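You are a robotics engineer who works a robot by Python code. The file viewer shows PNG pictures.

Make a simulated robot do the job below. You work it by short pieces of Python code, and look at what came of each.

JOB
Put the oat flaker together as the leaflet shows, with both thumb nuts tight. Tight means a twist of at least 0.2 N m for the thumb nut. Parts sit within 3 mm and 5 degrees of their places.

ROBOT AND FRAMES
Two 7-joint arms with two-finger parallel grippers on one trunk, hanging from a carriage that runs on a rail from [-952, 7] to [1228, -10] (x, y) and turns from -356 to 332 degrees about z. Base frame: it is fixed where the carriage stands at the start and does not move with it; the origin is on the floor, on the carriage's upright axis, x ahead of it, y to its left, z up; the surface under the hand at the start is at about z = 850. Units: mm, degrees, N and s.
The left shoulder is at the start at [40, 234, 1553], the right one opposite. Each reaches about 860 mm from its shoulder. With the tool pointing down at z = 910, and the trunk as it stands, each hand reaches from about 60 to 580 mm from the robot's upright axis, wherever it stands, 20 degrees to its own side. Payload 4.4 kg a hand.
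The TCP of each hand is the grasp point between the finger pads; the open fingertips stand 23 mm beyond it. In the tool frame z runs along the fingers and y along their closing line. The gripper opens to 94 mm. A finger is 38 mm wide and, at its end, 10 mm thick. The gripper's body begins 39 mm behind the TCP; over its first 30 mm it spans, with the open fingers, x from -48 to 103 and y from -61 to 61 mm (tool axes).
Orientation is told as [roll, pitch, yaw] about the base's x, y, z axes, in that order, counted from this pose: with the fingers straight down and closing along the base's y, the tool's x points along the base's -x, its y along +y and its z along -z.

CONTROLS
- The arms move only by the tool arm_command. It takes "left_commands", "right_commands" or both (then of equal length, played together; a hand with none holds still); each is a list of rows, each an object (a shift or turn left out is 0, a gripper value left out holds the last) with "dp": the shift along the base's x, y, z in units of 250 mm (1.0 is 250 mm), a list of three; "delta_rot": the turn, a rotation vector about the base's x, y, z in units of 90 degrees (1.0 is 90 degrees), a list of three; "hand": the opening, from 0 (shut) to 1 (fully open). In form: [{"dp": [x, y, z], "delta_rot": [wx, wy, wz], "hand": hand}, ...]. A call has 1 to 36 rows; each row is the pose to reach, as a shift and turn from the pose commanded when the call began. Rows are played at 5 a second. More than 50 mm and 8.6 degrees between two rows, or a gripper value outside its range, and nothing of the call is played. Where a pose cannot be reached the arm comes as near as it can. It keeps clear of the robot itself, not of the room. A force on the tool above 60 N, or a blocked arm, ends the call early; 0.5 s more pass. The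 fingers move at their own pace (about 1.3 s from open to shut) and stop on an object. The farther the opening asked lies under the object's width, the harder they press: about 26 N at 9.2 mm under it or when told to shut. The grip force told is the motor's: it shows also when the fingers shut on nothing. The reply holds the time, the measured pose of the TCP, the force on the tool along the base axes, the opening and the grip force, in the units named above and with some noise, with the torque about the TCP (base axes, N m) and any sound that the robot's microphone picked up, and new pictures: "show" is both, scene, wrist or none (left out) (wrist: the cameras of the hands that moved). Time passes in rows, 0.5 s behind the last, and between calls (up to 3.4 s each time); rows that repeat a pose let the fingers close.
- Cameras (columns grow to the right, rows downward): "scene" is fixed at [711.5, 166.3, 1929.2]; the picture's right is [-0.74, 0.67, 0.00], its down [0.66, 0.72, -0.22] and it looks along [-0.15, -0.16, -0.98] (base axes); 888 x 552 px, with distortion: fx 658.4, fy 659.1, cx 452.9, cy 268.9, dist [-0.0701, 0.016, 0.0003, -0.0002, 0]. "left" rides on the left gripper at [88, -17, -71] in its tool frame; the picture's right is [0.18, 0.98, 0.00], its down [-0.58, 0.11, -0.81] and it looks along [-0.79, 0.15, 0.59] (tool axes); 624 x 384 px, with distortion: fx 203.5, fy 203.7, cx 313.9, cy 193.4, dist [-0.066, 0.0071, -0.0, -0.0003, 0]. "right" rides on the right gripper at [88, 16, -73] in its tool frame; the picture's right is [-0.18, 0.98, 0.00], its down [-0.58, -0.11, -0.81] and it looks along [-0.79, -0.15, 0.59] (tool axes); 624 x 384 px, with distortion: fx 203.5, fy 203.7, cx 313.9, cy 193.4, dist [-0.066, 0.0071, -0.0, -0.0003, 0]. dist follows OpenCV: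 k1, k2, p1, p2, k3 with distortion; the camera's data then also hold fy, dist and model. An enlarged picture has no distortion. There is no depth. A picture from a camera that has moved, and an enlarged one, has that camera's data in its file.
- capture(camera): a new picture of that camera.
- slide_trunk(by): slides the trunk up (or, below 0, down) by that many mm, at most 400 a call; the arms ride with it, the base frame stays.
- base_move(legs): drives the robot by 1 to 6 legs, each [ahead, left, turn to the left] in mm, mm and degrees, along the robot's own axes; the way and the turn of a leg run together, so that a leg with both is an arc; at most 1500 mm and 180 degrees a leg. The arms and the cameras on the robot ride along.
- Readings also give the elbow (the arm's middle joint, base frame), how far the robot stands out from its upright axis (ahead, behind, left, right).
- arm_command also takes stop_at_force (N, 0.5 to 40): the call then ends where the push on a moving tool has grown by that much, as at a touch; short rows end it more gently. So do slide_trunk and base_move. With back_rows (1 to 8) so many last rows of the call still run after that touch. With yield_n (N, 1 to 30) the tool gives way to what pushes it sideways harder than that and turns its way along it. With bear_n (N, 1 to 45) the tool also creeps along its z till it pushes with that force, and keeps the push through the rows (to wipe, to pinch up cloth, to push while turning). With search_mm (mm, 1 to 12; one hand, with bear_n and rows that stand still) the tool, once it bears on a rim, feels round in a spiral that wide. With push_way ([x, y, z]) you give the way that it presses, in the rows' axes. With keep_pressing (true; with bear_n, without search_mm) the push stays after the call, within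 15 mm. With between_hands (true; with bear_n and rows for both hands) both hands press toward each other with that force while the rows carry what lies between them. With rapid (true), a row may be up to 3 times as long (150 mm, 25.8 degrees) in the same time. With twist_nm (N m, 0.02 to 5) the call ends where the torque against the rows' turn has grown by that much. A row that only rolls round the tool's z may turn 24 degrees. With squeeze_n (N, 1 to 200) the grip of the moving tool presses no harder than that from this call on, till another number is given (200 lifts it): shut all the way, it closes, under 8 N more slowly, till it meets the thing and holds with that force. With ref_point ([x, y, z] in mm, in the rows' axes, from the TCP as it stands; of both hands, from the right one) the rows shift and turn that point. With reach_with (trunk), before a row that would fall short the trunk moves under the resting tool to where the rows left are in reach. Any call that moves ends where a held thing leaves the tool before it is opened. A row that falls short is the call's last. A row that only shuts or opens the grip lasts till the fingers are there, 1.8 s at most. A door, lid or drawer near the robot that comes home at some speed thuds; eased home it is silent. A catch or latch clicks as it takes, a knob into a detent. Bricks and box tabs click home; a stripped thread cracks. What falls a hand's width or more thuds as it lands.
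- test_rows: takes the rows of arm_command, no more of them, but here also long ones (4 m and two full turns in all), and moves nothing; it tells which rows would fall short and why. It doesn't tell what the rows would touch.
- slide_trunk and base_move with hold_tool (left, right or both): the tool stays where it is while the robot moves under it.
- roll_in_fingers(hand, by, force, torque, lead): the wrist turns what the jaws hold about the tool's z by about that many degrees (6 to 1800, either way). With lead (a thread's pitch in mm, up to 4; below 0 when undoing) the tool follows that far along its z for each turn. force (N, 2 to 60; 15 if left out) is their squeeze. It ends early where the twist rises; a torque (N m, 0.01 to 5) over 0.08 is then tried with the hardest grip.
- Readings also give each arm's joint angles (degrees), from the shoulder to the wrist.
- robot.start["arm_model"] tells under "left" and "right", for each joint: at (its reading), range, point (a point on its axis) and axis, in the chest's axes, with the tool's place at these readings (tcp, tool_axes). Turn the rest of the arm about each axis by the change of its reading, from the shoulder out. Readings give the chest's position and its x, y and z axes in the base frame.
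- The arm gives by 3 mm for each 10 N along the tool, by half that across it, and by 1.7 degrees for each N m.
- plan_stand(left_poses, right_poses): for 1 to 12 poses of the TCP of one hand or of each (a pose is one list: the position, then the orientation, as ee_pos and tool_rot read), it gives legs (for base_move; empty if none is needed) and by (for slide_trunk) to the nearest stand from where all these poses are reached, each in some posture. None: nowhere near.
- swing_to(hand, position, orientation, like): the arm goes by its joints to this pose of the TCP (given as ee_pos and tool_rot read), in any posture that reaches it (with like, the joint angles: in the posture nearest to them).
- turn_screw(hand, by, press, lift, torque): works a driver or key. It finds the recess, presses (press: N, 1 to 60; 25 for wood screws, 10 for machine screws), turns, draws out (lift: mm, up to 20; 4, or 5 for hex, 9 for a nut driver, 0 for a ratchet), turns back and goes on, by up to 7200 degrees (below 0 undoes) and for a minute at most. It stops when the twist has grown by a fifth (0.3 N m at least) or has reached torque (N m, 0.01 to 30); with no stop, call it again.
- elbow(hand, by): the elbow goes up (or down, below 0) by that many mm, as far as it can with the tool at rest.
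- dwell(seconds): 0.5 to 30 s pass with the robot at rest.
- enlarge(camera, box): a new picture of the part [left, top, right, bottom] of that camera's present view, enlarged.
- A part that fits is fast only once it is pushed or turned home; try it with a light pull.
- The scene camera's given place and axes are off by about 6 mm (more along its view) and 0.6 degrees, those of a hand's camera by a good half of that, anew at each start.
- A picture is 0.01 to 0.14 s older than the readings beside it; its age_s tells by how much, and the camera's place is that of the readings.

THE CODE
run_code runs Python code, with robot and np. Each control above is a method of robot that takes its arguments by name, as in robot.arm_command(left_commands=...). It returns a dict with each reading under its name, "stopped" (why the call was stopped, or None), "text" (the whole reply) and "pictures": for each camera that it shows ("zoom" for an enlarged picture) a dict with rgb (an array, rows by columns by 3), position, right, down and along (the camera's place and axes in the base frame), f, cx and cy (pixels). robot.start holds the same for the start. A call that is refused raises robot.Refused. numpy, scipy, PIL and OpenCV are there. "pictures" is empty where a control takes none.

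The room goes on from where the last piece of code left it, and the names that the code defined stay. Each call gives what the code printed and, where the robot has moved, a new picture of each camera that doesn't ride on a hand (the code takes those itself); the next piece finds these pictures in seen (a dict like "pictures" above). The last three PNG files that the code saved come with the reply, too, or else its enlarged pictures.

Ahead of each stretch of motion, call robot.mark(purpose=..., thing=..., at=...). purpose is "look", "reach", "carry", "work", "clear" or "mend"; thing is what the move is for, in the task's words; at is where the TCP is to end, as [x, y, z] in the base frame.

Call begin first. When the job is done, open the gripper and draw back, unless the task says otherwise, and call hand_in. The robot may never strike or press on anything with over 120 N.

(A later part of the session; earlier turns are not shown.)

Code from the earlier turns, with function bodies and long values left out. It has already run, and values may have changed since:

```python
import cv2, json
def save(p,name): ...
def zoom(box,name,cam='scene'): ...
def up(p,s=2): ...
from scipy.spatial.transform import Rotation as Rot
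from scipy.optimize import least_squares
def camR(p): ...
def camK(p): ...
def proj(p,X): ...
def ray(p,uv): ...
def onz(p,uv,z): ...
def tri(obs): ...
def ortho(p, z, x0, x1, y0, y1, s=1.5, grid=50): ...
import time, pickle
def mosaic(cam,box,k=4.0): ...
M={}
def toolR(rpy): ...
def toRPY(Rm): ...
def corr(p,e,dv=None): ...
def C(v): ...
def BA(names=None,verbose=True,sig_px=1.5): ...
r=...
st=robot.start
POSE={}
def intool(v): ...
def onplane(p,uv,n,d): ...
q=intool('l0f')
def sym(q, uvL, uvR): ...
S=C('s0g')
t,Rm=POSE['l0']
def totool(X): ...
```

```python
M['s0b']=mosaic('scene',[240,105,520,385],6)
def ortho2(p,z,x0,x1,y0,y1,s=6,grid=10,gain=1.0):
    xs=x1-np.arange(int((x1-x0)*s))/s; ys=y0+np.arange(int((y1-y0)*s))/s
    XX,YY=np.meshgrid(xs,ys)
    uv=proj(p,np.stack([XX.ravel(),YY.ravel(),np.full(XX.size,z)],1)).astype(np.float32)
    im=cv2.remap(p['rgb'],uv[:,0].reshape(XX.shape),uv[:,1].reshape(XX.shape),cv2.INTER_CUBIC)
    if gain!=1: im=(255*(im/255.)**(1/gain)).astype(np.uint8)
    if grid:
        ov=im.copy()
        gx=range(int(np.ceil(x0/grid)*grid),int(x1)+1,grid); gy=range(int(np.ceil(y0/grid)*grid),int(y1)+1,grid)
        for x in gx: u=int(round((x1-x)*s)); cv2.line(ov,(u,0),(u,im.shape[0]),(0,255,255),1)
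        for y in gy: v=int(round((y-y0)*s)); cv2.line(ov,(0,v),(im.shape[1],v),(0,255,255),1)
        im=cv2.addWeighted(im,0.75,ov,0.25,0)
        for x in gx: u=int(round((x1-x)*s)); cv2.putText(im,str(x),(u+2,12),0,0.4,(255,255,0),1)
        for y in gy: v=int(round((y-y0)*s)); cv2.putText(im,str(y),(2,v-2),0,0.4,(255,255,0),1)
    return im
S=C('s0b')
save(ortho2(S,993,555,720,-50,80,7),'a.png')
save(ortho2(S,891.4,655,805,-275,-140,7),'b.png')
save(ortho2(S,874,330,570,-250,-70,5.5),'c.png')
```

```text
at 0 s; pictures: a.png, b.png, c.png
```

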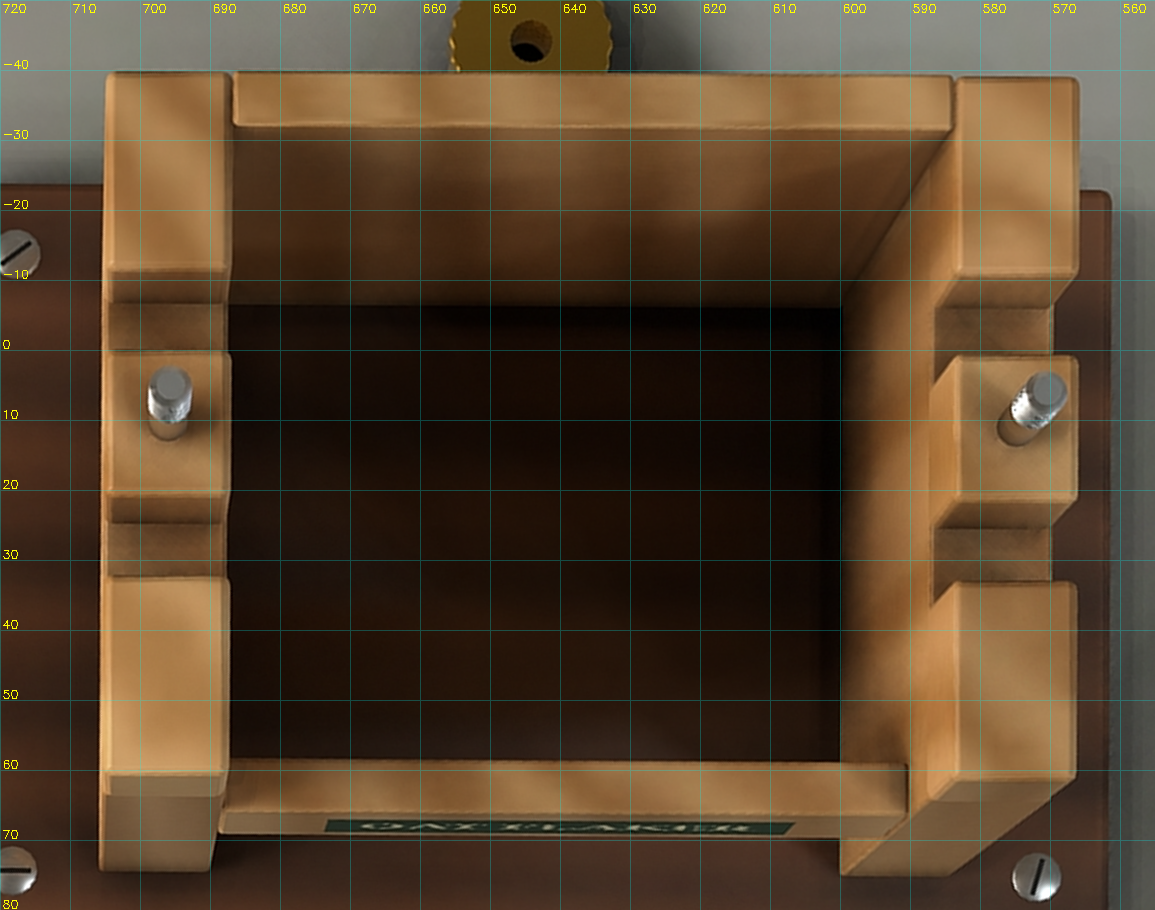

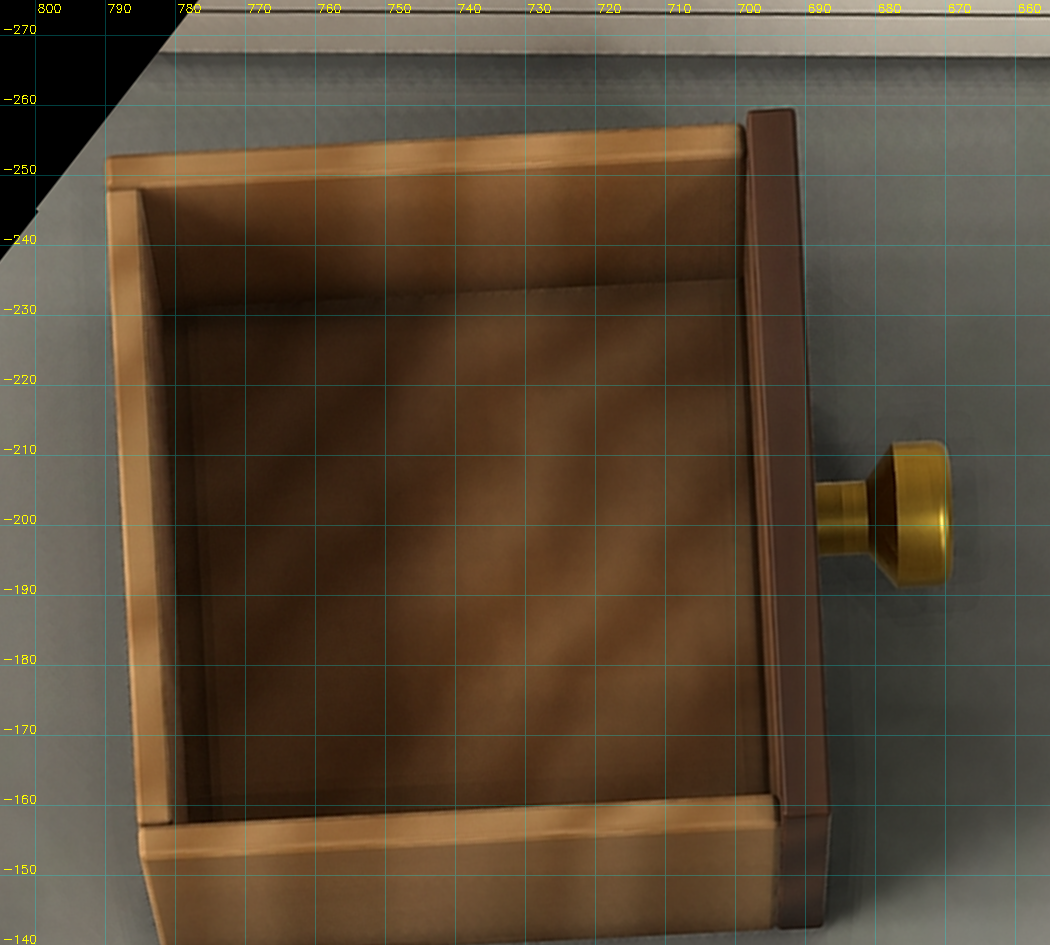

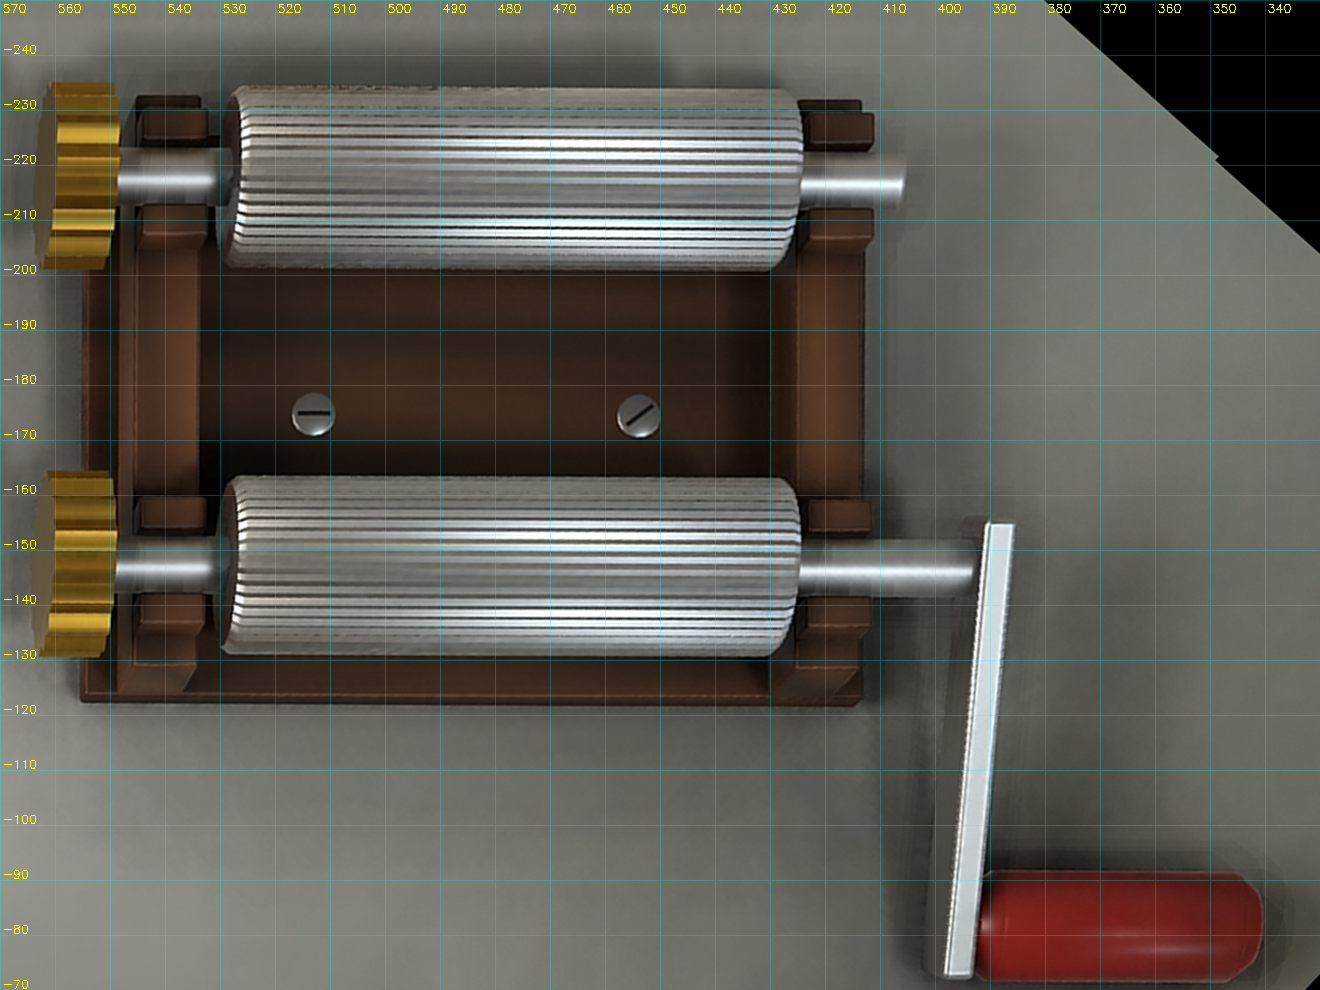

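```python
from scipy.spatial.transform import Slerp
AM=robot.start['arm_model']
def fk(side,q,chest=(np.zeros(3),np.eye(3))):
    m=AM[side]; Rm=np.eye(3); t=np.zeros(3); pts=[]; axs=[]
    for i in range(7):
        a=np.array(m['axis'][i],float); a/=np.linalg.norm(a); p=np.array(m['point'][i])
        pts.append(Rm@p+t); axs.append(Rm@a)
        Ri=Rot.from_rotvec(a*np.radians(q[i]-m['at'][i])).as_matrix()
        t=t+Rm@(p-Ri@p); Rm=Rm@Ri
    c,Rc=chest
    return c+Rc@(Rm@np.array(m['tcp'])+t), Rc@Rm@np.array(m['tool_axes']).T, np.array(pts)@Rc.T+c, np.array(axs)@Rc.T
def ik(side,q,pos,Rm,chest,it=30):
    q=np.array(q,float); lo,hi=np.array(AM[side]['range']).T
    for _ in range(it):
        p,Rt,pts,axs=fk(side,q,chest)
        e=np.concatenate([(pos-p)/1000,0.3*Rot.from_matrix(Rm@Rt.T).as_rotvec()])
        if np.linalg.norm(e)<1e-5: break
        J=np.vstack([np.cross(axs,(p-pts)/1000).T,0.3*axs.T])
        dq=J.T@np.linalg.solve(J@J.T+1e-4*np.eye(6),e)
        sat=((q>=hi-1e-6)&(dq>0))|((q<=lo+1e-6)&(dq<0))
        if sat.any():
            J[:,sat]=0; dq=J.T@np.linalg.solve(J@J.T+1e-4*np.eye(6),e)
        q=np.clip(q+np.degrees(dq),lo,hi)
    return q,np.linalg.norm(e)*1000
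def Rz(a): return Rot.from_euler('z',a,degrees=True).as_matrix()
def Rx(a): return Rot.from_euler('x',a,degrees=True).as_matrix()
def Ry(a): return Rot.from_euler('y',a,degrees=True).as_matrix()
def ori(yaw=0,pitch=0,roll=0): return toolR([roll,pitch,yaw])
def mkpath(wps,step=36,astep=7.5,blend=60,ease=True,nmin=2):
    """wps: list of (pos,R,hand); rounded corners, eased ends; returns samples without the first"""
    P=[np.array(w[0],float) for w in wps]; Rs=[w[1] for w in wps]; Hs=[w[2] for w in wps]
    n=len(P); Ls=[max(np.linalg.norm(P[i+1]-P[i]),np.degrees(Rot.from_matrix(Rs[i+1]@Rs[i].T).magnitude())*step/astep,1e-3) for i in range(n-1)]
    s=np.concatenate([[0],np.cumsum(Ls)]); sl=Slerp(s,Rot.from_matrix(np.array(Rs)))
    def lin(u): return np.array([np.interp(u,s,[p[k] for p in P]) for k in range(3)])
    bl=blend if hasattr(blend,'__len__') else [blend]*n
    b=[0]+[min(bl[i],Ls[i-1]/2,Ls[i]/2) for i in range(1,n-1)]+[0]
    def at(u):
        u=min(max(u,0),s[-1]); p=lin(u); Rr=sl(u)
        for i in range(1,n-1):
            if b[i]>0 and abs(u-s[i])<b[i]:
                t=(u-s[i]+b[i])/(2*b[i]); p=(1-t)**2*lin(s[i]-b[i])+2*t*(1-t)*P[i]+t*t*lin(s[i]+b[i])
                A,Bq,Cq=sl(max(s[i]-b[i],0)),sl(s[i]),sl(min(s[i]+b[i],s[-1]))
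                Rr=Rot.from_rotvec((1-t)**2*(A*Bq.inv()).as_rotvec()+t*t*(Cq*Bq.inv()).as_rotvec())*Bq
        return p,Rr.as_matrix(),float(np.interp(u,s,Hs))
    N=max(nmin,int(np.ceil(s[-1]/step))+(2 if ease else 0))
    w=np.ones(N)
    if ease and N>=4: w[0]=0.35; w[1]=0.75; w[-1]=0.3; w[-2]=0.7
    us=np.cumsum(w)/w.sum()*s[-1]
    return [at(u) for u in us]
def simpath(side,q,samples,chest,show=True):
    out=[]
    for p,Rm,h in samples:
        q,e=ik(side,q,p,Rm,chest); out.append((q.copy(),e,fk(side,q,chest)[2][3]))
    if show: print(side,'n',len(samples),'err',round(max(o[1] for o in out),1),'q',out[-1][0],'elbow',out[-1][2],'ymin',round(min(o[2][1] for o in out)),'zmin',round(min(o[2][2] for o in out)))
    return q
for cx,psi,h in [(380,20,130),(400,15,120),(360,15,150)]:
    ch=(np.array([cx,-3,1553.4-h]),Rz(psi)); print('---',cx,psi,h)
    q=np.array(AM['left']['at']); p,Rm,_,_=fk('left',q,ch); cur=(p,Rm,1)
    for nm,pp,Rr in [('pre',[660,-208,1060],ori(3,-20)),('knob',[665,-209,876],ori(3,-20)),('up',[665,-200,1080],ori(0,-20)),('front',[635,195,1080],ori(-90,-20)),('low',[635,195,890],ori(-90,-20)),('in',[635,95,890],ori(-90,-20)),('up',[560,100,1080],ori(-40,0)),('r1',[478,-205,890],ori(0,0,-30)),('up',[478,-205,1080],ori(0,0,-30)),('pl',[635,10,990],ori(0,0,-35)),('cap1',[481,14,885],ori(-33)),('capP',[696,11,1020],ori(-90)),('cap2',[385,86,885],ori(10)),('capP',[575,11,1020],ori(-90)),('nut2',[635,-81,875],ori(90,-20)),('nutP',[569,11,1040],ori(0,-20)),('nut1',[621,-237,875],ori(0,20)),('nutP',[702,11,1040],ori(0,20))]:
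        nx=(np.array(pp,float),Rr,1); print(nm,end=' '); q=simpath('left',q,mkpath([cur,nx]),ch); cur=nx
    q=np.array(AM['right']['at']); p,Rm,pts,_=fk('right',q,ch); cur=(p,Rm,1); print('right start',p,pts[3])
    for nm,pp,Rr in [('park',[900,60,1120],ori(170,-20)),('hop',[819,39,925],ori(103)),('hopP',[635,11,1085],ori(90)),('lid',[880,-140,885],ori(172)),('lidP',[635,11,1120],ori(90))]:
        nx=(np.array(pp,float),Rr,1); print(nm,end=' '); q=simpath('right',q,mkpath([cur,nx]),ch); cur=nx
```

```text
t n 8 err 0.0 q [ 43.4  36.9 -98.8 103.5  54.4 -50.6 -36.7] elbow [ 471.3  492.4 1189.1] ymin 492 zmin 1189
in left n 5 err 0.0 q [ 40.   24.9 -98.4 102.1  46.3 -56.6 -25.5] elbow [ 502.7  429.3 1150.4] ymin 429 zmin 1150
up left n 10 err 0.0 q [  35.9   21.   -84.4  137.5   41.9 -113.6   43.2] elbow [ 502.7  403.  1133.1] ymin 403 zmin 1133
r1 left n 13 err 0.0 q [  1.6  -3.7 -90.   88.   12.6 -63.6  67.7] elbow [ 366.1  182.5 1051.9] ymin 183 zmin 1051
up left n 8 err 0.0 q [  2.2 -10.1 -89.5 114.7  12.  -96.   74.4] elbow [ 383.7  145.3 1060.5] ymin 145 zmin 1052
pl left n 10 err 0.0 q [ 15.6  16.  -64.8 112.7  44.1 -76.9  49.6] elbow [ 416.2  340.8 1072.8] ymin 155 zmin 1053
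cap1 left n 9 err 0.0 q [ 13.6  15.9 -94.9 109.4  12.3 -92.3  42.3] elbow [ 391.8  328.2 1064.6] ymin 328 zmin 1065
capP left n 10 err 0.0 q [ 46.9   4.3 -89.6 103.3  47.3 -96.4 -13.7] elbow [ 596.3  322.1 1166.8] ymin 322 zmin 1066
cap2 left n 16 err 0.0 q [ -3.1  31.9 -87.3 120.1  -1.7 -88.   77.8] elbow [ 263.1  386.5 1089.5] ymin 324 zmin 1077
capP left n 16 err 0.0 q [  39.7    8.3  -97.   120.5   39.5 -103.    -0.6] elbow [ 551.7  333.4 1132.3] ymin 333 zmin 1077
nut2 left n 26 err 0.0 q [   1.1  -19.8  -62.8   67.7  -22.2 -100.1  134.1] elbow [ 409.4   94.2 1080.9] ymin 94 zmin 1060
nutP left n 14 err 0.0 q [  17.1   10.   -86.6  128.3   -0.8 -111.5   67.4] elbow [ 431.1  301.4 1066.4] ymin 100 zmin 1053
nut1 left n 11 err 605.4 q [ -33.5  -23.   -88.4   99.     3.7 -115.    24.3] elbow [ 225.4    3.8 1145.8] ymin 4 zmin 1062
nutP left n 11 err 498.0 q [ 54.6   1.1 -90.5  93.2  73.7 -96.8  73.3] elbow [ 632.6  313.  1205.8] ymin 35 zmin 1087
right start [ 985.7 -186.  1086.1] [ 714.3 -334.9 1143. ]
park right n 23 err 0.0 q [  45.6   20.4  -44.2   88.3   66.1 -113.5  -99.6] elbow [ 790.7 -219.8 1188.3] ymin -335 zmin 1143
hop right n 12 err 0.0 q [ 19.8  18.1 -45.7  93.3  26.6 -94.5 -38.6] elbow [ 665.2 -249.5 1089.3] ymin -253 zmin 1089
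hopP right n 9 err 0.0 q [  30.8   27.2  -71.8  137.7   42.2 -115.    20.4] elbow [ 721.7 -281.9 1130.4] ymin -290 zmin 1073
lid right n 13 err 0.0 q [  43.3   48.1  -86.6   89.8   55.9  -59.8 -101.8] elbow [ 763.2 -387.6 1225.8] ymin -397 zmin 1136
lidP right n 13 err 0.0 q [  40.    27.   -75.3  141.1   51.5 -115.    29.3] elbow [ 762.  -265.4 1162.1] ymin -399 zmin 1156
--- 400 15 120
pre left n 15 err 0.0 q [  32.3  -23.   -94.9   88.6   14.8 -105.8   88.5] elbow [ 592.8  110.1 1151. ] ymin 110 zmin 1151
knob left n 8 err 0.1 q [ 15.4 -23.  -90.6  57.1  -4.1 -76.1  80. ] elbow [ 508.4   87.4 1112.9] ymin 87 zmin 1113
up left n 8 err 0.0 q [  21.7  -22.3  -85.3   92.3    0.9 -109.6   71.9] elbow [ 543.9  101.3 1123.4] ymin 92 zmin 1109
front left n 14 err 0.0 q [ 47.1  50.7 -85.  135.4  58.4 -70.4 -22.6] elbow [ 494.6  544.7 1257.6] ymin 114 zmin 1105
low left n 8 err 0.0 q [ 34.3  42.5 -91.9 107.   48.  -51.  -34.7] elbow [ 479.4  498.9 1187.2] ymin 499 zmin 1187
in left n 5 err 0.0 q [ 31.5  30.  -91.7 105.4  39.9 -58.3 -24.5] elbow [ 507.2  434.1 1143. ] ymin 434 zmin 1143
up left n 10 err 0.0 q [  29.5   24.7  -83.7  141.    35.7 -115.    45.1] elbow [ 515.7  403.2 1127.6] ymin 400 zmin 1117
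r1 left n 13 err 0.0 q [ -1.8  -2.3 -87.3  88.    8.  -61.7  69.8] elbow [ 379.9  186.5 1060.7] ymin 186 zmin 1058
up left n 8 err 0.0 q [ -2.2  -8.  -87.9 115.5   6.3 -94.7  74.4] elbow [ 386.9  150.2 1067.2] ymin 150 zmin 1061
pl left n 10 err 0.0 q [ 11.   20.3 -63.3 116.4  40.4 -74.3  52.2] elbow [ 430.9  355.2 1081.8] ymin 160 zmin 1059
cap1 left n 9 err 0.0 q [  8.4  18.2 -92.3 109.6   7.7 -91.1  44.4] elbow [ 405.8  331.3 1071.6] ymin 331 zmin 1072
capP left n 10 err 0.0 q [ 42.7   9.2 -87.9 108.3  43.5 -98.  -10.3] elbow [ 616.9  327.5 1159. ] ymin 327 zmin 1073
cap2 left n 16 err 0.0 q [ -9.6  32.8 -84.2 118.5  -6.5 -85.1  80.7] elbow [ 281.9  390.7 1105.8] ymin 330 zmin 1085
capP left n 16 err 0.0 q [  34.3   11.9  -95.7  123.4   34.2 -104.9    1.5] elbow [ 566.1  332.7 1123.6] ymin 333 zmin 1085
nut2 left n 26 err 0.0 q [ -2.9 -18.  -58.3  71.1 -26.  -99.4 134.8] elbow [ 413.4   97.  1085.2] ymin 97 zmin 1063
nutP left n 14 err 0.0 q [  10.7   12.8  -84.8  130.    -7.5 -111.3   67.4] elbow [ 434.1  303.1 1068.4] ymin 103 zmin 1059
nut1 left n 11 err 151.2 q [  32.4  -23.  -110.2   57.9   66.1  -79.4   78. ] elbow [ 586.7  110.2 1146.5] ymin 88 zmin 1063
nutP left n 11 err 55.3 q [  33.3    3.4  -69.4   99.4   52.9 -115.    68. ] elbow [ 588.   282.7 1125.7] ymin 92 zmin 1095
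right start [ 987.5 -238.1 1096.1] [ 704.1 -362.8 1153. ]
park right n 23 err 0.0 q [  46.3   15.4  -48.4   86.7   64.8 -112.5 -100.2] elbow [ 789.6 -221.1 1194.8] ymin -362 zmin 1153
hop right n 12 err 0.0 q [ 20.8  14.4 -50.3  90.7  25.  -93.4 -39.4] elbow [ 661.9 -247.7 1095.8] ymin -251 zmin 1096
hopP right n 9 err 0.0 q [  30.9   23.1  -76.   135.6   39.7 -115.    18.5] elbow [ 712.8 -284.7 1131.2] ymin -292 zmin 1079
lid right n 13 err 0.0 q [  46.2   42.7  -91.7   87.9   55.3  -59.5 -101.5] elbow [ 765.1 -387.1 1227.7] ymin -397 zmin 1137
lidP right n 13 err 0.0 q [  40.    22.4  -79.6  139.    49.2 -115.    27.8] elbow [ 755.5 -268.7 1163. ] ymin -399 zmin 1157
--- 360 15 150
pre left n 14 err 25.6 q [  29.6  -23.   -84.8   87.8    8.9 -110.1   78.3] elbow [ 544.1  107.8 1115.6] ymin 108 zmin 1116
knob left n 8 err 15.7 q [ 18.1 -23.  -85.4  59.6  -3.1 -79.1  75. ] elbow [ 485.5   92.1 1088.2] ymin 92 zmin 1088
up left n 8 err 3.7 q [  41.3  -23.   -90.    91.    22.8 -106.8   85. ] elbow [ 595.1  121.4 1153.5] ymin 97 zmin 1095
front left n 14 err 0.0 q [ 66.3  48.2 -97.8 132.3  67.7 -63.5 -19.8] elbow [ 510.9  547.4 1289.9] ymin 131 zmin 1148
low left n 8 err 0.0 q [  50.1   40.1 -104.9  107.1   55.2  -46.7  -29.1] elbow [ 503.2  504.  1201.3] ymin 504 zmin 1201
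in left n 5 err 0.0 q [  46.7   27.7 -103.2  105.5   47.9  -53.5  -17.4] elbow [ 538.3  439.4 1161. ] ymin 439 zmin 1161
up left n 10 err 0.0 q [  45.5   23.3  -87.6  139.3   50.  -109.1   53.1] elbow [ 553.3  415.1 1154.6] ymin 415 zmin 1155
r1 left n 13 err 0.0 q [  9.8  -3.7 -93.4  91.2  15.9 -64.8  78.1] elbow [ 411.6  196.2 1036.9] ymin 196 zmin 1037
up left n 8 err 0.0 q [ 12.8 -11.3 -89.8 116.1  18.7 -96.5  85.5] elbow [ 442.5  153.8 1051.5] ymin 154 zmin 1037
pl left n 10 err 0.0 q [ 23.1  20.6 -68.8 115.4  47.4 -72.7  58.8] elbow [ 457.7  373.7 1075.9] ymin 164 zmin 1046
cap1 left n 9 err 0.0 q [ 21.2  16.1 -98.9 112.6  18.6 -93.2  52.1] elbow [ 443.4  338.7 1058.4] ymin 339 zmin 1058
capP left n 10 err 0.0 q [ 54.5   7.6 -92.1 105.2  54.3 -92.7  -7.6] elbow [ 627.7  330.8 1184.7] ymin 331 zmin 1061
cap2 left n 16 err 0.0 q [  4.9  31.8 -94.2 123.5   2.7 -91.5  88.6] elbow [ 319.1  405.5 1069.8] ymin 333 zmin 1066
capP left n 16 err 0.0 q [ 48.5   9.5 -99.4 122.6  46.9 -99.1   8. ] elbow [ 597.6  335.9 1151.7] ymin 336 zmin 1066
nut2 left n 26 err 0.0 q [   8.8  -16.5  -66.5   71.4  -10.9 -105.7  140.8] elbow [ 436.2  121.4 1058.6] ymin 121 zmin 1050
nutP left n 14 err 0.0 q [  10.4    8.4  -76.1  130.3   -6.  -115.    58.9] elbow [ 404.2  276.7 1036.1] ymin 127 zmin 1036
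nut1 left n 11 err 295.5 q [  16.3  -23.   -87.4   51.4   43.1 -102.8   68.8] elbow [ 474.9   89.2 1084.8] ymin 82 zmin 1034
nutP left n 11 err 83.7 q [  45.1    3.2  -74.5   95.1   64.5 -109.9   70.8] elbow [ 603.   295.3 1144.3] ymin 97 zmin 1091
right start [ 947.5 -238.1 1066.1] [ 664.1 -362.8 1123. ]
park right n 23 err 0.0 q [  51.8   14.1  -47.    79.5   65.8 -114.3 -104.2] elbow [ 769.8 -207.2 1192.1] ymin -362 zmin 1123
hop right n 12 err 0.0 q [ 25.9  14.6 -48.8  89.   28.7 -95.9 -41.3] elbow [ 651.  -241.5 1081. ] ymin -243 zmin 1081
hopP right n 9 err 0.0 q [  37.3   24.4  -72.   135.    48.4 -115.    18. ] elbow [ 706.6 -285.1 1128.2] ymin -290 zmin 1066
lid right n 13 err 0.0 q [  47.9   42.7  -86.5   85.6   59.1  -63.6 -107.6] elbow [ 732.8 -384.8 1206.1] ymin -396 zmin 1133
lidP right n 13 err 0.0 q [  45.2   24.1  -74.   137.8   57.1 -115.    25.3] elbow [ 740.3 -273.5 1159.9] ymin -398 zmin 1154
at 0 s; pictures: none, as the robot has not moved
```

```python
BOX={'body':([566,-40,843],[705,61,993]),'studR':([571,7,990],[580,15,1022]),'studL':([692,7,990],[700,15,1022]),'cradle':([340,-236,843],[562,-70,892]),'hopper':([750,-17,843],[890,94,918]),'press':([-100,-70,843],[110,110,1000]),'rack':([-100,-240,843],[140,-130,960]),'butter':([160,-110,843],[290,-30,900])}
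def dbox(X,b): return np.linalg.norm(np.maximum(np.maximum(np.array(b[0])-X,X-np.array(b[1])),0),axis=-1)
def dleaf(X,x0,x1):
    a=np.array([-286,849.]); b=np.array([-439,1109.]); d=b-a
    t=np.clip(((X[:,1:]-a)@d)/(d@d),0,1); dyz=np.linalg.norm(X[:,1:]-a-t[:,None]*d,axis=1)
    dx=np.maximum(np.maximum(x0-X[:,0],X[:,0]-x1),0); return np.hypot(dyz,dx)
def spheres(side,q,ch):
    p,Rt,pts,axs=fk(side,q,ch); X=[];r=[]
    for t in np.linspace(0,1,6): X.append(pts[1]*(1-t)+pts[3]*t); r.append(60)
    X.append(pts[3]); r.append(77)
    for t in np.linspace(0,1,7): X.append(pts[4]*(1-t)+pts[5]*t); r.append(42)
    X.append(pts[5]); r.append(55)
    return np.array(X),np.array(r)
def clear(side,q,ch):
    X,r=spheres(side,q,ch); d={k:(dbox(X,b)-r).min() for k,b in BOX.items()}
    d['wall']=(X[:,1]+505-r).min(); d['leaf']=min((dleaf(X,a,b)-r).min() for a,b in[(401,825),(-230,195),(1040,1470)])
    k=min(d,key=d.get); return d[k],k
def swivels(side,pos,Rm,ch,n=40,seed=0):
    rng=np.random.default_rng(seed); lo,hi=np.array(AM[side]['range']).T; out=[]
    for i in range(n):
        q0=np.array([rng.uniform(-40,110),rng.uniform(-20,90),rng.uniform(-130,40),rng.uniform(40,130),rng.uniform(-60,100),rng.uniform(-110,-30),rng.uniform(-150,150)])
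        q,e=ik(side,q0,np.array(pos,float),Rm,ch,it=25)
        if e<0.5: out.append((q,fk(side,q,ch)[2][3],clear(side,q,ch)))
    return out
def summ(side,nm,pos,Rm,ch):
    o=swivels(side,pos,Rm,ch,n=24)
    if not o: print(' ',side,nm,'NONE'); return
    o.sort(key=lambda a:a[2][0])
    print(' ',side,nm,len(o),'worst',round(o[0][2][0]),o[0][2][1],o[0][1].round(),'median',round(o[len(o)//2][2][0]),'best',round(o[-1][2][0]),o[-1][1].round())
t=time.time()
for cx,psi,h in [(380,0,130),(330,-15,150),(380,-15,100)]:
    ch=(np.array([cx,-3,1553.4-h]),Rz(psi)); print('---',cx,psi,h)
    for nm,pp,Rr in [('knob',[668,-209,876],ori(3,-20)),('in',[635,95,890],ori(-90,-20)),('r1',[478,-205,890],ori(0,0,-35)),('nut2',[635,-81,875],ori(90,-20)),('nut1',[610,-237,875],ori(0,-20))]:
        summ('left',nm,pp,Rr,ch)
for cx,psi,h in [(250,30,170),(300,20,170),(330,35,100)]:
    ch=(np.array([cx,-3,1553.4-h]),Rz(psi)); print('---',cx,psi,h)
    for nm,pp,Rr in [('knob',[668,-209,876],ori(183,20)),('low',[635,190,890],ori(90,20)),('in',[635,95,890],ori(90,20)),('r1',[478,-205,890],ori(0,0,-35)),('pl',[635,35,990],ori(0,0,-40)),('nut2',[635,-81,875],ori(90,-20)),('nut1',[610,-237,875],ori(0,-20)),('lid',[880,-140,885],ori(0))]:
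        summ('right',nm,pp,Rr,ch)
print(time.time()-t)
```

```text
--- 380 0 130
  left knob 11 worst -12 studR [ 528.   98. 1089.] median 34 best 75 [ 668.   62. 1198.]
  left in 19 worst 47 body [ 313.  111. 1084.] median 47 best 47 [ 720.  383. 1256.]
  left r1 12 worst -5 studR [ 608.  177. 1102.] median 63 best 63 [ 242.   91. 1124.]
  left nut2 17 worst -31 studR [ 509.  163. 1065.] median 12 best 47 [ 720.   68. 1268.]
  left nut1 14 worst 6 studR [ 554.   80. 1106.] median 55 best 62 [ 431.   59. 1090.]
--- 330 -15 150
  left knob 15 worst -30 studR [ 531.  103. 1059.] median 28 best 90 [ 697.  -20. 1279.]
  left in 20 worst 47 body [ 310.  116. 1061.] median 47 best 47 [ 740.  370. 1261.]
  left r1 12 worst -17 studR [ 633.  167. 1091.] median 63 best 63 [ 240.   98. 1100.]
  left nut2 18 worst -14 body [ 442.  128. 1038.] median 6 best 47 [ 742.   93. 1234.]
  left nut1 16 worst -4 studR [ 585.   83. 1087.] median 70 best 78 [ 674.  -22. 1242.]
--- 380 -15 100
  left knob 16 worst -7 studR [ 545.  100. 1101.] median 44 best 90 [ 713.  -18. 1272.]
  left in 18 worst 47 body [ 318.  186. 1115.] median 47 best 47 [ 798.  309. 1278.]
  left r1 11 worst -6 studR [ 616.  173. 1106.] median 63 best 63 [ 273.  103. 1159.]
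  left nut2 19 worst -24 studR [ 512.  161. 1083.] median 12 best 47 [ 760.   59. 1257.]
  left nut1 13 worst 15 studR [ 526.   79. 1105.] median 73 best 78 [ 670.   20. 1193.]
--- 250 30 170
  right knob 22 worst -65 leaf [ 389. -438. 1105.] median -40 best 67 [ 287. -184. 1026.]
  right low 17 worst -23 studR [ 538.  -67. 1054.] median 41 best 136 [ 683.   49. 1299.]
  right in 18 worst -14 studR [ 560. -168. 1043.] median 12 best 47 [ 725.   -7. 1315.]
  right r1 14 worst -64 leaf [ 502. -426. 1112.] median 53 best 63 [ 718. -256. 1192.]
  right pl 7 worst 77 studL [ 729. -162. 1199.] median 89 best 89 [ 748. -138. 1246.]
  right nut2 21 worst -63 leaf [ 471. -412. 1092.] median -19 best 47 [ 734. -324. 1276.]
  right nut1 18 worst -71 wall [ 531. -499. 1221.] median 10 best 59 [ 245. -133. 1046.]
  right lid 20 worst 4 body [ 557.  -92. 1054.] median 46 best 123 [ 757. -287. 1312.]
--- 300 20 170
  right knob 19 worst -68 wall [ 530. -496. 1167.] median -46 best 73 [ 287. -185. 1032.]
  right low 14 worst -22 studR [ 538.  -67. 1057.] median 23 best 120 [ 698.    7. 1257.]
  right in 17 worst -10 studR [ 569. -170. 1042.] median 7 best 47 [ 739.  -41. 1286.]
  right r1 16 worst -58 leaf [ 565. -416. 1106.] median 61 best 63 [ 166. -156. 1110.]
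  right pl 8 worst 77 studL [ 741. -158. 1199.] median 89 best 89 [ 759. -133. 1247.]
  right nut2 18 worst -77 leaf [ 524. -435. 1102.] median -4 best 47 [ 743. -347. 1253.]
  right nut1 17 worst -90 wall [ 490. -518. 1181.] median -20 best 56 [ 229. -229. 1059.]
  right lid 17 worst 2 leaf [ 644. -354. 1121.] median 14 best 123 [ 778. -293. 1317.]
--- 330 35 100
  right knob 21 worst -36 wall [ 586. -464. 1234.] median 7 best 90 [ 304. -175. 1131.]
  right low 14 worst 0 studR [ 569.  -70. 1099.] median 37 best 131 [ 747.   44. 1274.]
  right in 16 worst -19 studR [ 502. -146. 1079.] median 16 best 47 [ 789.   -9. 1283.]
  right r1 16 worst -16 leaf [ 518. -406. 1160.] median 63 best 63 [ 218. -197. 1202.]
  right pl 7 worst 77 studL [ 776. -142. 1203.] median 89 best 89 [ 800.   37. 1377.]
  right nut2 18 worst -16 leaf [ 512. -408. 1161.] median 39 best 47 [ 746. -358. 1241.]
  right nut1 17 worst -54 wall [ 520. -482. 1241.] median 31 best 78 [ 259. -207. 1165.]
  right lid 20 worst 28 leaf [ 656. -348. 1162.] median 53 best 123 [ 851. -250. 1354.]
7.204267740249634
at 0 s; pictures: none, as the robot has not moved
```

```python
def simclear(side,q,samples,ch,nm=''):
    worst=(1e9,''); emax=0
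    for p,Rm,h in samples:
        q,e=ik(side,q,p,Rm,ch); c=clear(side,q,ch); emax=max(emax,e)
        if c[0]<worst[0]: worst=c
    print(' ',nm,'err',round(emax,1),'q',q.round(),'elb',fk(side,q,ch)[2][3].round(),'clr',round(worst[0]),worst[1])
    return q
SEQ=[('pre',[660,-205,1000],ori(183,20)),('knob',[668,-209,876],ori(183,20)),('up',[660,-170,1070],ori(170,20)),('front',[635,195,1070],ori(90,20)),('low',[635,195,890],ori(90,20)),('in',[635,95,890],ori(90,20)),('up',[560,110,1080],ori(60,0)),('r1',[478,-205,890],ori(0,0,-35)),('up',[478,-100,1060],ori(0,0,-35)),('pl',[635,10,990],ori(0,0,-35)),('cap1',[481,14,885],ori(57)),('capP',[696,11,1020],ori(90)),('cap2',[385,86,885],ori(100)),('capP',[575,11,1020],ori(90)),('hop',[819,39,925],ori(103)),('hopP',[635,11,1120],ori(90)),('nut2',[635,-81,875],ori(90,-20)),('nutP',[569,11,1040],ori(0,-20)),('nut1',[610,-237,875],ori(90,20)),('nutP',[702,11,1040],ori(180,-20)),('lid',[880,-140,885],ori(90)),('lidP',[635,11,1120],ori(0))]
for cx,psi,h in [(260,60,0),(250,75,0),(270,50,30)]:
    ch=(np.array([cx,-3,1553.4-h]),Rz(psi)); print('---',cx,psi,h)
    q=np.array(AM['right']['at']); p,Rm,pts,_=fk('right',q,ch); cur=(p,Rm,1)
    for nm,pp,Rr in SEQ:
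        nx=(np.array(pp,float),Rr,1); q=simclear('right',q,mkpath([cur,nx]),ch,nm); cur=nx
    for nm,pp,Rr in SEQ: summ('right',nm,pp,Rr,ch)
```

```text
1 [ 853. -111. 1493.]
--- 250 75 0
  pre err 0.0 q [-66.  58. -28. 110. -28. -51. -24.] elb [ 737. -282. 1442.] clr 146 wall
  knob err 0.0 q [-48.  43. -34.  82. -31. -37. -28.] elb [ 673. -275. 1343.] clr 90 cradle
  up err 0.0 q [-66.  73. -33. 126. -18. -64.  -7.] elb [ 801. -217. 1478.] clr 101 cradle
  front err 0.0 q [  -5.   33.  -18.  110.   33. -113.   11.] elb [ 677.  -74. 1233.] clr 147 studR
  low err 0.0 q [  0.  24. -25.  73.  25. -85.   1.] elb [ 630.  -32. 1206.] clr 83 body
  in err 0.0 q [-14.  30. -23.  85.  25. -81.   4.] elb [ 643. -120. 1225.] clr 46 body
  up err 0.0 q [-32.  26.  -9. 132.  16. -94.  39.] elb [ 601. -214. 1249.] clr 52 body
  r1 err 0.0 q [-51.   2.   0.  91.  -7. -74.  80.] elb [ 428. -289. 1293.] clr 56 body
  up err 0.0 q [ -55.   -0.   -2.  129.  -10. -108.   77.] elb [ 409. -303. 1313.] clr 62 body
  pl err 0.0 q [ -29.   10.    9.  106.    1. -112.   68.] elb [ 516. -187. 1215.] clr 78 studR
  cap1 err 0.0 q [-38.  15. -18.  98.   0. -58.  42.] elb [ 519. -241. 1248.] clr 26 studR
  capP err 0.0 q [-48.  57.  -8. 116.  33. -55.  17.] elb [ 752. -235. 1390.] clr 14 studR
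  cap2 err 0.0 q [-23.  14. -40.  93.  -5. -66.  19.] elb [ 524. -164. 1206.] clr 48 studR
  capP err 0.0 q [-45.  43. -18. 125.  15. -68.  23.] elb [ 682. -258. 1333.] clr 76 studR
  hop err 0.0 q [-23.  56. -24.  80.  54. -42. -21.] elb [ 766. -160. 1341.] clr 50 studL
  hopP err 0.0 q [-60.  65.  -2. 138.  28. -65.  34.] elb [ 781. -232. 1445.] clr 78 studL
  nut2 err 0.0 q [-47.  37. -18.  85.   5. -11.  21.] elb [ 644. -276. 1323.] clr 46 body
  nutP err 0.0 q [-47. -19.  16. 128. -17. -66.  55.] elb [ 314. -229. 1289.] clr 45 body
  nut1 err 0.0 q [-53.  29. -10.  84.  18. -48.  -2.] elb [ 594. -307. 1329.] clr 74 body
  nutP err 0.0 q [-33.  80. -35. 110.  75. -29. -87.] elb [ 834. -142. 1471.] clr 74 body
  lid err 0.0 q [-30.  56. -29.  54.  98. -23. -56.] elb [ 754. -187. 1345.] clr 113 studL
  lidP err 0.0 q [-59.  49.   6. 138.  30. -73. 108.] elb [ 713. -283. 1401.] clr 113 studL
  right pre 21 worst 103 studR [ 499.   98. 1198.] median 166 best 166 [ 807.  -54. 1358.]
  right knob 18 worst 60 studR [ 509.   55. 1187.] median 90 best 90 [ 738. -193. 1330.]
  right up 20 worst 140 wall [ 328. -288. 1338.] median 204 best 204 [ 828. -152. 1461.]
  right front 18 worst 165 studL [ 712.  -66. 1255.] median 212 best 242 [ 815.  137. 1470.]
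  right low 17 worst 66 studR [ 579.  -36. 1189.] median 106 best 141 [ 503.  284. 1340.]
  right in 17 worst 38 studR [ 447.  -77. 1183.] median 47 best 47 [ 502.  267. 1317.]
  right up 22 worst 165 studR [ 500. -211. 1227.] median 185 best 185 [ 816.  120. 1445.]
  right r1 18 worst 47 body [ 671.   47. 1234.] median 63 best 63 [ 342. -248. 1287.]
  right up 18 worst 117 wall [ 454. -311. 1311.] median 140 best 140 [ 353. -283. 1315.]
  right pl 15 worst 74 studR [ 440. -148. 1201.] median 81 best 81 [ 726. -159. 1296.]
  right cap1 13 worst 37 studR [ 694. -121. 1255.] median 38 best 38 [ 346. -201. 1253.]
  right capP 23 worst 105 studL [ 852.  -17. 1468.] median 105 best 105 [ 808. -173. 1428.]
  right cap2 13 worst 66 studR [ 631.  -57. 1208.] median 118 best 136 [ 330. -169. 1244.]
  right capP 19 worst 105 studR [ 428. -267. 1272.] median 105 best 105 [ 815.  -87. 1381.]
  right hop 20 worst 45 studL [ 511.  -21. 1178.] median 83 best 83 [ 830.   36. 1414.]
  right hopP 19 worst 129 wall [ 676. -299. 1378.] median 209 best 211 [ 849. -108. 1499.]
  right nut2 17 worst 47 body [ 613. -288. 1316.] median 47 best 47 [ 634. -281. 1321.]
  right nutP 21 worst 125 studR [ 619. -276. 1307.] median 125 best 125 [ 778.  108. 1357.]
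  right nut1 17 worst 53 body [ 481.   71. 1190.] median 89 best 89 [ 755. -142. 1318.]
  right nutP 20 worst 114 studR [ 435.   65. 1192.] median 125 best 125 [ 723. -257. 1376.]
  right lid 18 worst 90 body [ 603.  -54. 1197.] median 123 best 123 [ 801.  -39. 1348.]
  right lidP 17 worst 119 wall [ 594. -309. 1332.] median 211 best 211 [ 834. -150. 1485.]
--- 270 50 30
  pre err 0.0 q [-42.  70. -37. 121. -10. -56. -54.] elb [ 689. -406. 1399.] clr 22 wall
  knob err 0.0 q [-31.  53. -41.  95. -12. -44. -62.] elb [ 630. -386. 1304.] clr 22 wall
  up err 0.0 q [-43.  75. -30. 135.   1. -71. -46.] elb [ 711. -397. 1421.] clr 24 wall
  front err 0.0 q [  27.   24.  -54.   99.   40. -115.   13.] elb [ 686.  -72. 1217.] clr 29 wall
  low err 0.0 q [ 24.  15. -60.  63.  32. -87.   3.] elb [ 635.  -39. 1194.] clr 77 body
  in err 0.0 q [ 15.  27. -59.  80.  32. -87.   7.] elb [ 655. -138. 1194.] clr 39 body
  up err 0.0 q [   4.   32.  -47.  126.   25. -103.   47.] elb [ 641. -204. 1196.] clr 47 body
  r1 err 0.0 q [-33.  32. -38. 100.   5. -90.  96.] elb [ 511. -360. 1234.] clr 56 body
  up err 0.0 q [   1.   45.  -73.  131.   35. -115.  132.] elb [ 669. -269. 1236.] clr 62 body
  pl err 0.0 q [  17.   41.  -66.  103.   44. -107.  108.] elb [ 714. -192. 1241.] clr 79 studR
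  cap1 err 0.0 q [ 12.  36. -89. 101.  14. -65.  76.] elb [ 669. -198. 1210.] clr 26 studR
  capP err 0.0 q [ 38.  63. -93. 116.  42. -59.  27.] elb [ 797. -238. 1368.] clr 14 studR
  cap2 err 0.0 q [  20.   19. -100.   93.   17.  -71.   45.] elb [ 624.  -94. 1179.] clr 48 studR
  capP err 0.0 q [ 30.  54. -94. 125.  28. -72.  43.] elb [ 771. -217. 1311.] clr 57 studR
  hop err 0.0 q [ 42.  53. -96.  80.  62. -43. -12.] elb [ 796. -174. 1334.] clr 50 studL
  hopP err 0.0 q [ 43.  67. -93. 137.  42. -74.  38.] elb [ 806. -245. 1393.] clr 78 studL
  nut2 err 0.0 q [ 10.  58. -89.  95. -11. -24.  61.] elb [ 731. -286. 1302.] clr 46 body
  nutP err 0.0 q [ -4.  44. -60. 129.  -2. -97. 116.] elb [ 654. -281. 1233.] clr 45 body
  nut1 err 0.0 q [  4.  60. -89.  96.  25. -53.  30.] elb [ 720. -309. 1308.] clr 74 body
  nutP err 0.0 q [ 46.  66. -96. 110.  76. -51. -88.] elb [ 809. -240. 1396.] clr 74 body
  lid err 0.0 q [ 28.  61. -92.  65.  83. -27. -32.] elb [ 778. -247. 1338.] clr 113 studL
  lidP err 0.0 q [ 28.  66. -75. 137.  42. -79. 122.] elb [ 786. -266. 1368.] clr 113 studL
  right pre 20 worst -21 wall [ 586. -449. 1372.] median 78 best 166 [ 283. -177. 1205.]
  right knob 20 worst 24 wall [ 542. -404. 1283.] median 90 best 90 [ 742. -289. 1318.]
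  right up 16 worst -24 wall [ 531. -452. 1350.] median 39 best 196 [ 281. -198. 1211.]
  right front 16 worst 147 studL [ 707.  -68. 1232.] median 181 best 242 [ 781.   87. 1464.]
  right low 17 worst 47 studR [ 548.  -40. 1164.] median 75 best 141 [ 700.  106. 1328.]
  right in 16 worst 13 studR [ 502. -129. 1149.] median 39 best 47 [ 745.   61. 1337.]
  right up 17 worst 132 studR [ 503. -201. 1157.] median 161 best 185 [ 814.    2. 1418.]
  right r1 13 worst 63 body [ 249. -209. 1235.] median 63 best 63 [ 254. -220. 1235.]
  right up 13 worst 140 studR [ 774.   -1. 1331.] median 140 best 140 [ 282. -266. 1234.]
  right pl 14 worst 67 studR [ 379.  -96. 1161.] median 81 best 81 [ 800.  -75. 1341.]
  right cap1 16 worst 36 studR [ 717.   18. 1273.] median 38 best 38 [ 271. -174. 1212.]
  right capP 19 worst 98 leaf [ 591. -297. 1211.] median 105 best 105 [ 483. -237. 1165.]
  right cap2 14 worst 56 studR [ 621.  -98. 1178.] median 136 best 136 [ 255. -158. 1221.]
  right capP 17 worst 81 leaf [ 517. -310. 1200.] median 105 best 105 [ 752. -238. 1297.]
  right hop 19 worst 37 studL [ 521.  -79. 1153.] median 83 best 83 [ 824.  -66. 1397.]
  right hopP 17 worst 94 leaf [ 591. -306. 1216.] median 164 best 211 [ 847. -147. 1474.]
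  right nut2 19 worst 43 body [ 558.  104. 1235.] median 47 best 47 [ 620. -357. 1268.]
  right nutP 16 worst 78 leaf [ 475. -314. 1200.] median 125 best 125 [ 335. -262. 1204.]
  right nut1 20 worst 39 wall [ 574. -389. 1277.] median 75 best 89 [ 778. -180. 1308.]
  right nutP 18 worst 111 leaf [ 612. -281. 1211.] median 125 best 125 [ 685. -299. 1266.]
  right lid 19 worst 87 body [ 575. -108. 1161.] median 123 best 123 [ 672. -290. 1250.]
  right lidP 14 worst 92 leaf [ 573. -301. 1208.] median 169 best 211 [ 834. -196. 1439.]
at 0 s; pictures: none, as the robot has not moved
```

```python
ST={}
def upd(r):
    for k,v in r.items():
        if k not in('pictures','text'): ST[k]=v
    return r
upd(robot.start)
def pose(side='right'): return np.array(ST[side+'_ee_pos'],float),toolR(ST[side+'_tool_rot'])
def chest(): return (np.array(ST['chest position'],float),np.array(ST['chest axes'],float).T)
def rep(r,side='right'):
    upd(r)
    print('t',r.get('t'),'stop',r.get('stopped'),'| pos',r[side+'_ee_pos'],'rot',r[side+'_tool_rot'],'F',r[side+'_contact_force'],'T',r[side+'_ft_torque'],'w',r[side+'_gripper_width'],'gf',r[side+'_gripper_force'])
    print('   q',r[side+'_joint angles'],'elbow',r[side+'_elbow'],'chest',r['chest position'])
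    known=('t:','left_','right_','trunk travel','robot x','stands out','chest ')
    for l in r['text'].split('\n'):
        if not l.startswith(known) or 'mean' in l: print('   >',l)
    return r
robot.mark(purpose='reach',thing='drawer',at=[668,-209,876])
th=np.radians(70); v=Rz(-35)[:2,:2]@np.array([250,-2.])/(np.sin(th/2)/(th/2))
r=robot.base_move(legs=[[float(v[0]),float(v[1]),70]]); upd(r); print(r['text'])
```

```text
t: 3.7
left_ee_pos: [330.2, 468.5, 1203.9]
left_tool_rot: [-0.1, 0.0, 71.2]
left_contact_force: [0.2, -0.2, -0.6]
left_ft_torque: [0.01, 0.0, -0.01]
left_gripper_width: 94.1
left_gripper_force: 0.0
left_joint angles: [52.0, 25.3, -70.7, 100.9, 56.8, -96.8, 67.7]
left_elbow: [5.8, 423.1, 1345.1]
right_ee_pos: [774.1, 354.3, 1216.3]
right_tool_rot: [0.0, -0.1, 71.2]
right_contact_force: [-0.2, -0.5, 0.0]
right_ft_torque: [0.02, 0.0, 0.0]
right_gripper_width: 94.1
right_gripper_force: 0.0
right_joint angles: [24.3, 31.6, -9.9, 95.3, 36.1, -113.2, 12.2]
right_elbow: [721.9, 50.0, 1272.7]
trunk travel left (down, up): [-770.0, 0.0]
robot x, y, heading: [251.8, -4.6, 71.2]
stands out: [555.0, 94.0, 441.0, 501.0]
chest position: [250.7, -2.3, 1554.4]
chest axes: [[0.3223, 0.9466, -0.0001], [-0.9466, 0.3223, 0.0], [0.0, 0.0001, 1.0]]
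at 4 s; pictures: scene
```

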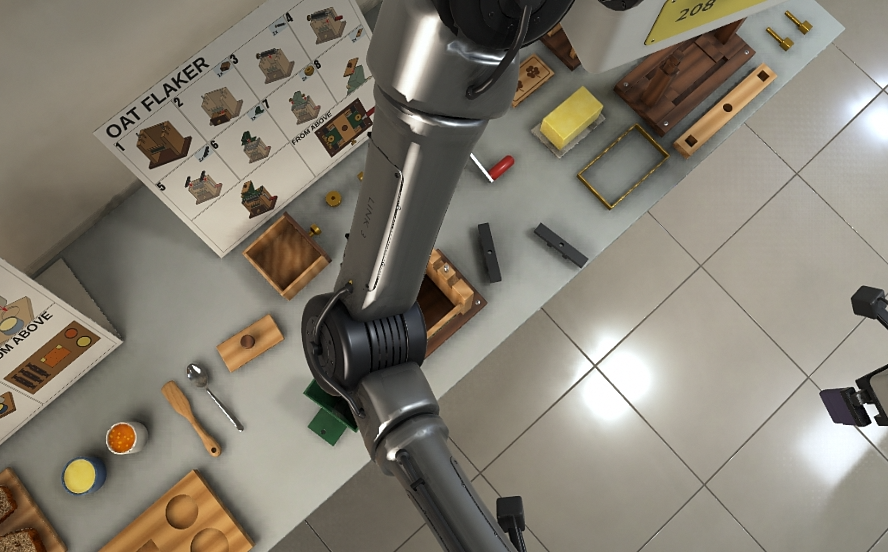

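```python
M['s1']=mosaic('scene',[465,195,610,290],6)
save(ortho2(C('s1'),867.6,340,530,-50,150,5,gain=2.0),'a.png')
print(robot.test_rows(right_commands=[{'dp':[0,1.6,0]}])['text'])
print(fk('right',ST['right_joint angles'],chest())[0])
def rows_from(samples,side='right'):
    p0,Rm0=pose(side); rows=[]
    for p,Rm,h in samples:
        row={'dp':((p-p0)/250).tolist(),'delta_rot':(np.degrees(Rot.from_matrix(Rm@Rm0.T).as_rotvec())/90).tolist()}
        if h is not None and not np.isnan(h): row['hand']=float(np.clip(h,0,1))
        rows.append(row)
    return rows
HAND={'right':1.0,'left':1.0}
def plan(wps,side='right',hold=0,**kw):
    p0,Rm0=pose(side); full=[(p0,Rm0,HAND[side])]
    for w in wps:
        w=list(w)+[None]*(3-len(w))
        full.append((np.array(full[-1][0] if w[0] is None else w[0],float),full[-1][1] if w[1] is None else w[1],full[-1][2] if w[2] is None else w[2]))
    s=mkpath(full,**kw); return s+[s[-1]]*hold
def check(s,side='right'):
    print(len(s),'rows;',robot.test_rows(**{side+'_commands':rows_from(s,side)})['text'])
    simclear(side,np.array(ST[side+'_joint angles']),s,chest(),'sim')
def play(s,side='right',**kw):
    r=robot.arm_command(**{side+'_commands':rows_from(s,side)},**kw); HAND[side]=s[-1][2]
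    return rep(r,side)
def shot(name,box,k=4,side='right'):
    M[name]=mosaic(side,box,k); POSE[name]=pose(side); return M[name]
def look(name,side='right',s=2):
    p=robot.capture(camera=side)['pictures'][side]; p['cam']=side; M[name]=p; POSE[name]=pose(side); return p
s=plan([([720,60,1150],ori(130,8),0.8),([680,-150,1060],ori(183,15),0.6)],blend=150); check(s)
```

```text
right hand would fall short: row 1 (row 1: the arm is stretched; short by 177.0 mm and 0.0 degrees; no clear posture reaches the last pose from here; with reach_with the robot looks for a place from which the rows are in reach)
[ 772.3  355.1 1216.6]
18 rows; every row is in reach
  sim err 0.0 q [ -66.   11.   27.  124.   18.  -56. -122.] elb [ 460. -372. 1380.] clr 55 wall
at 4 s; pictures: scene, a.png
```

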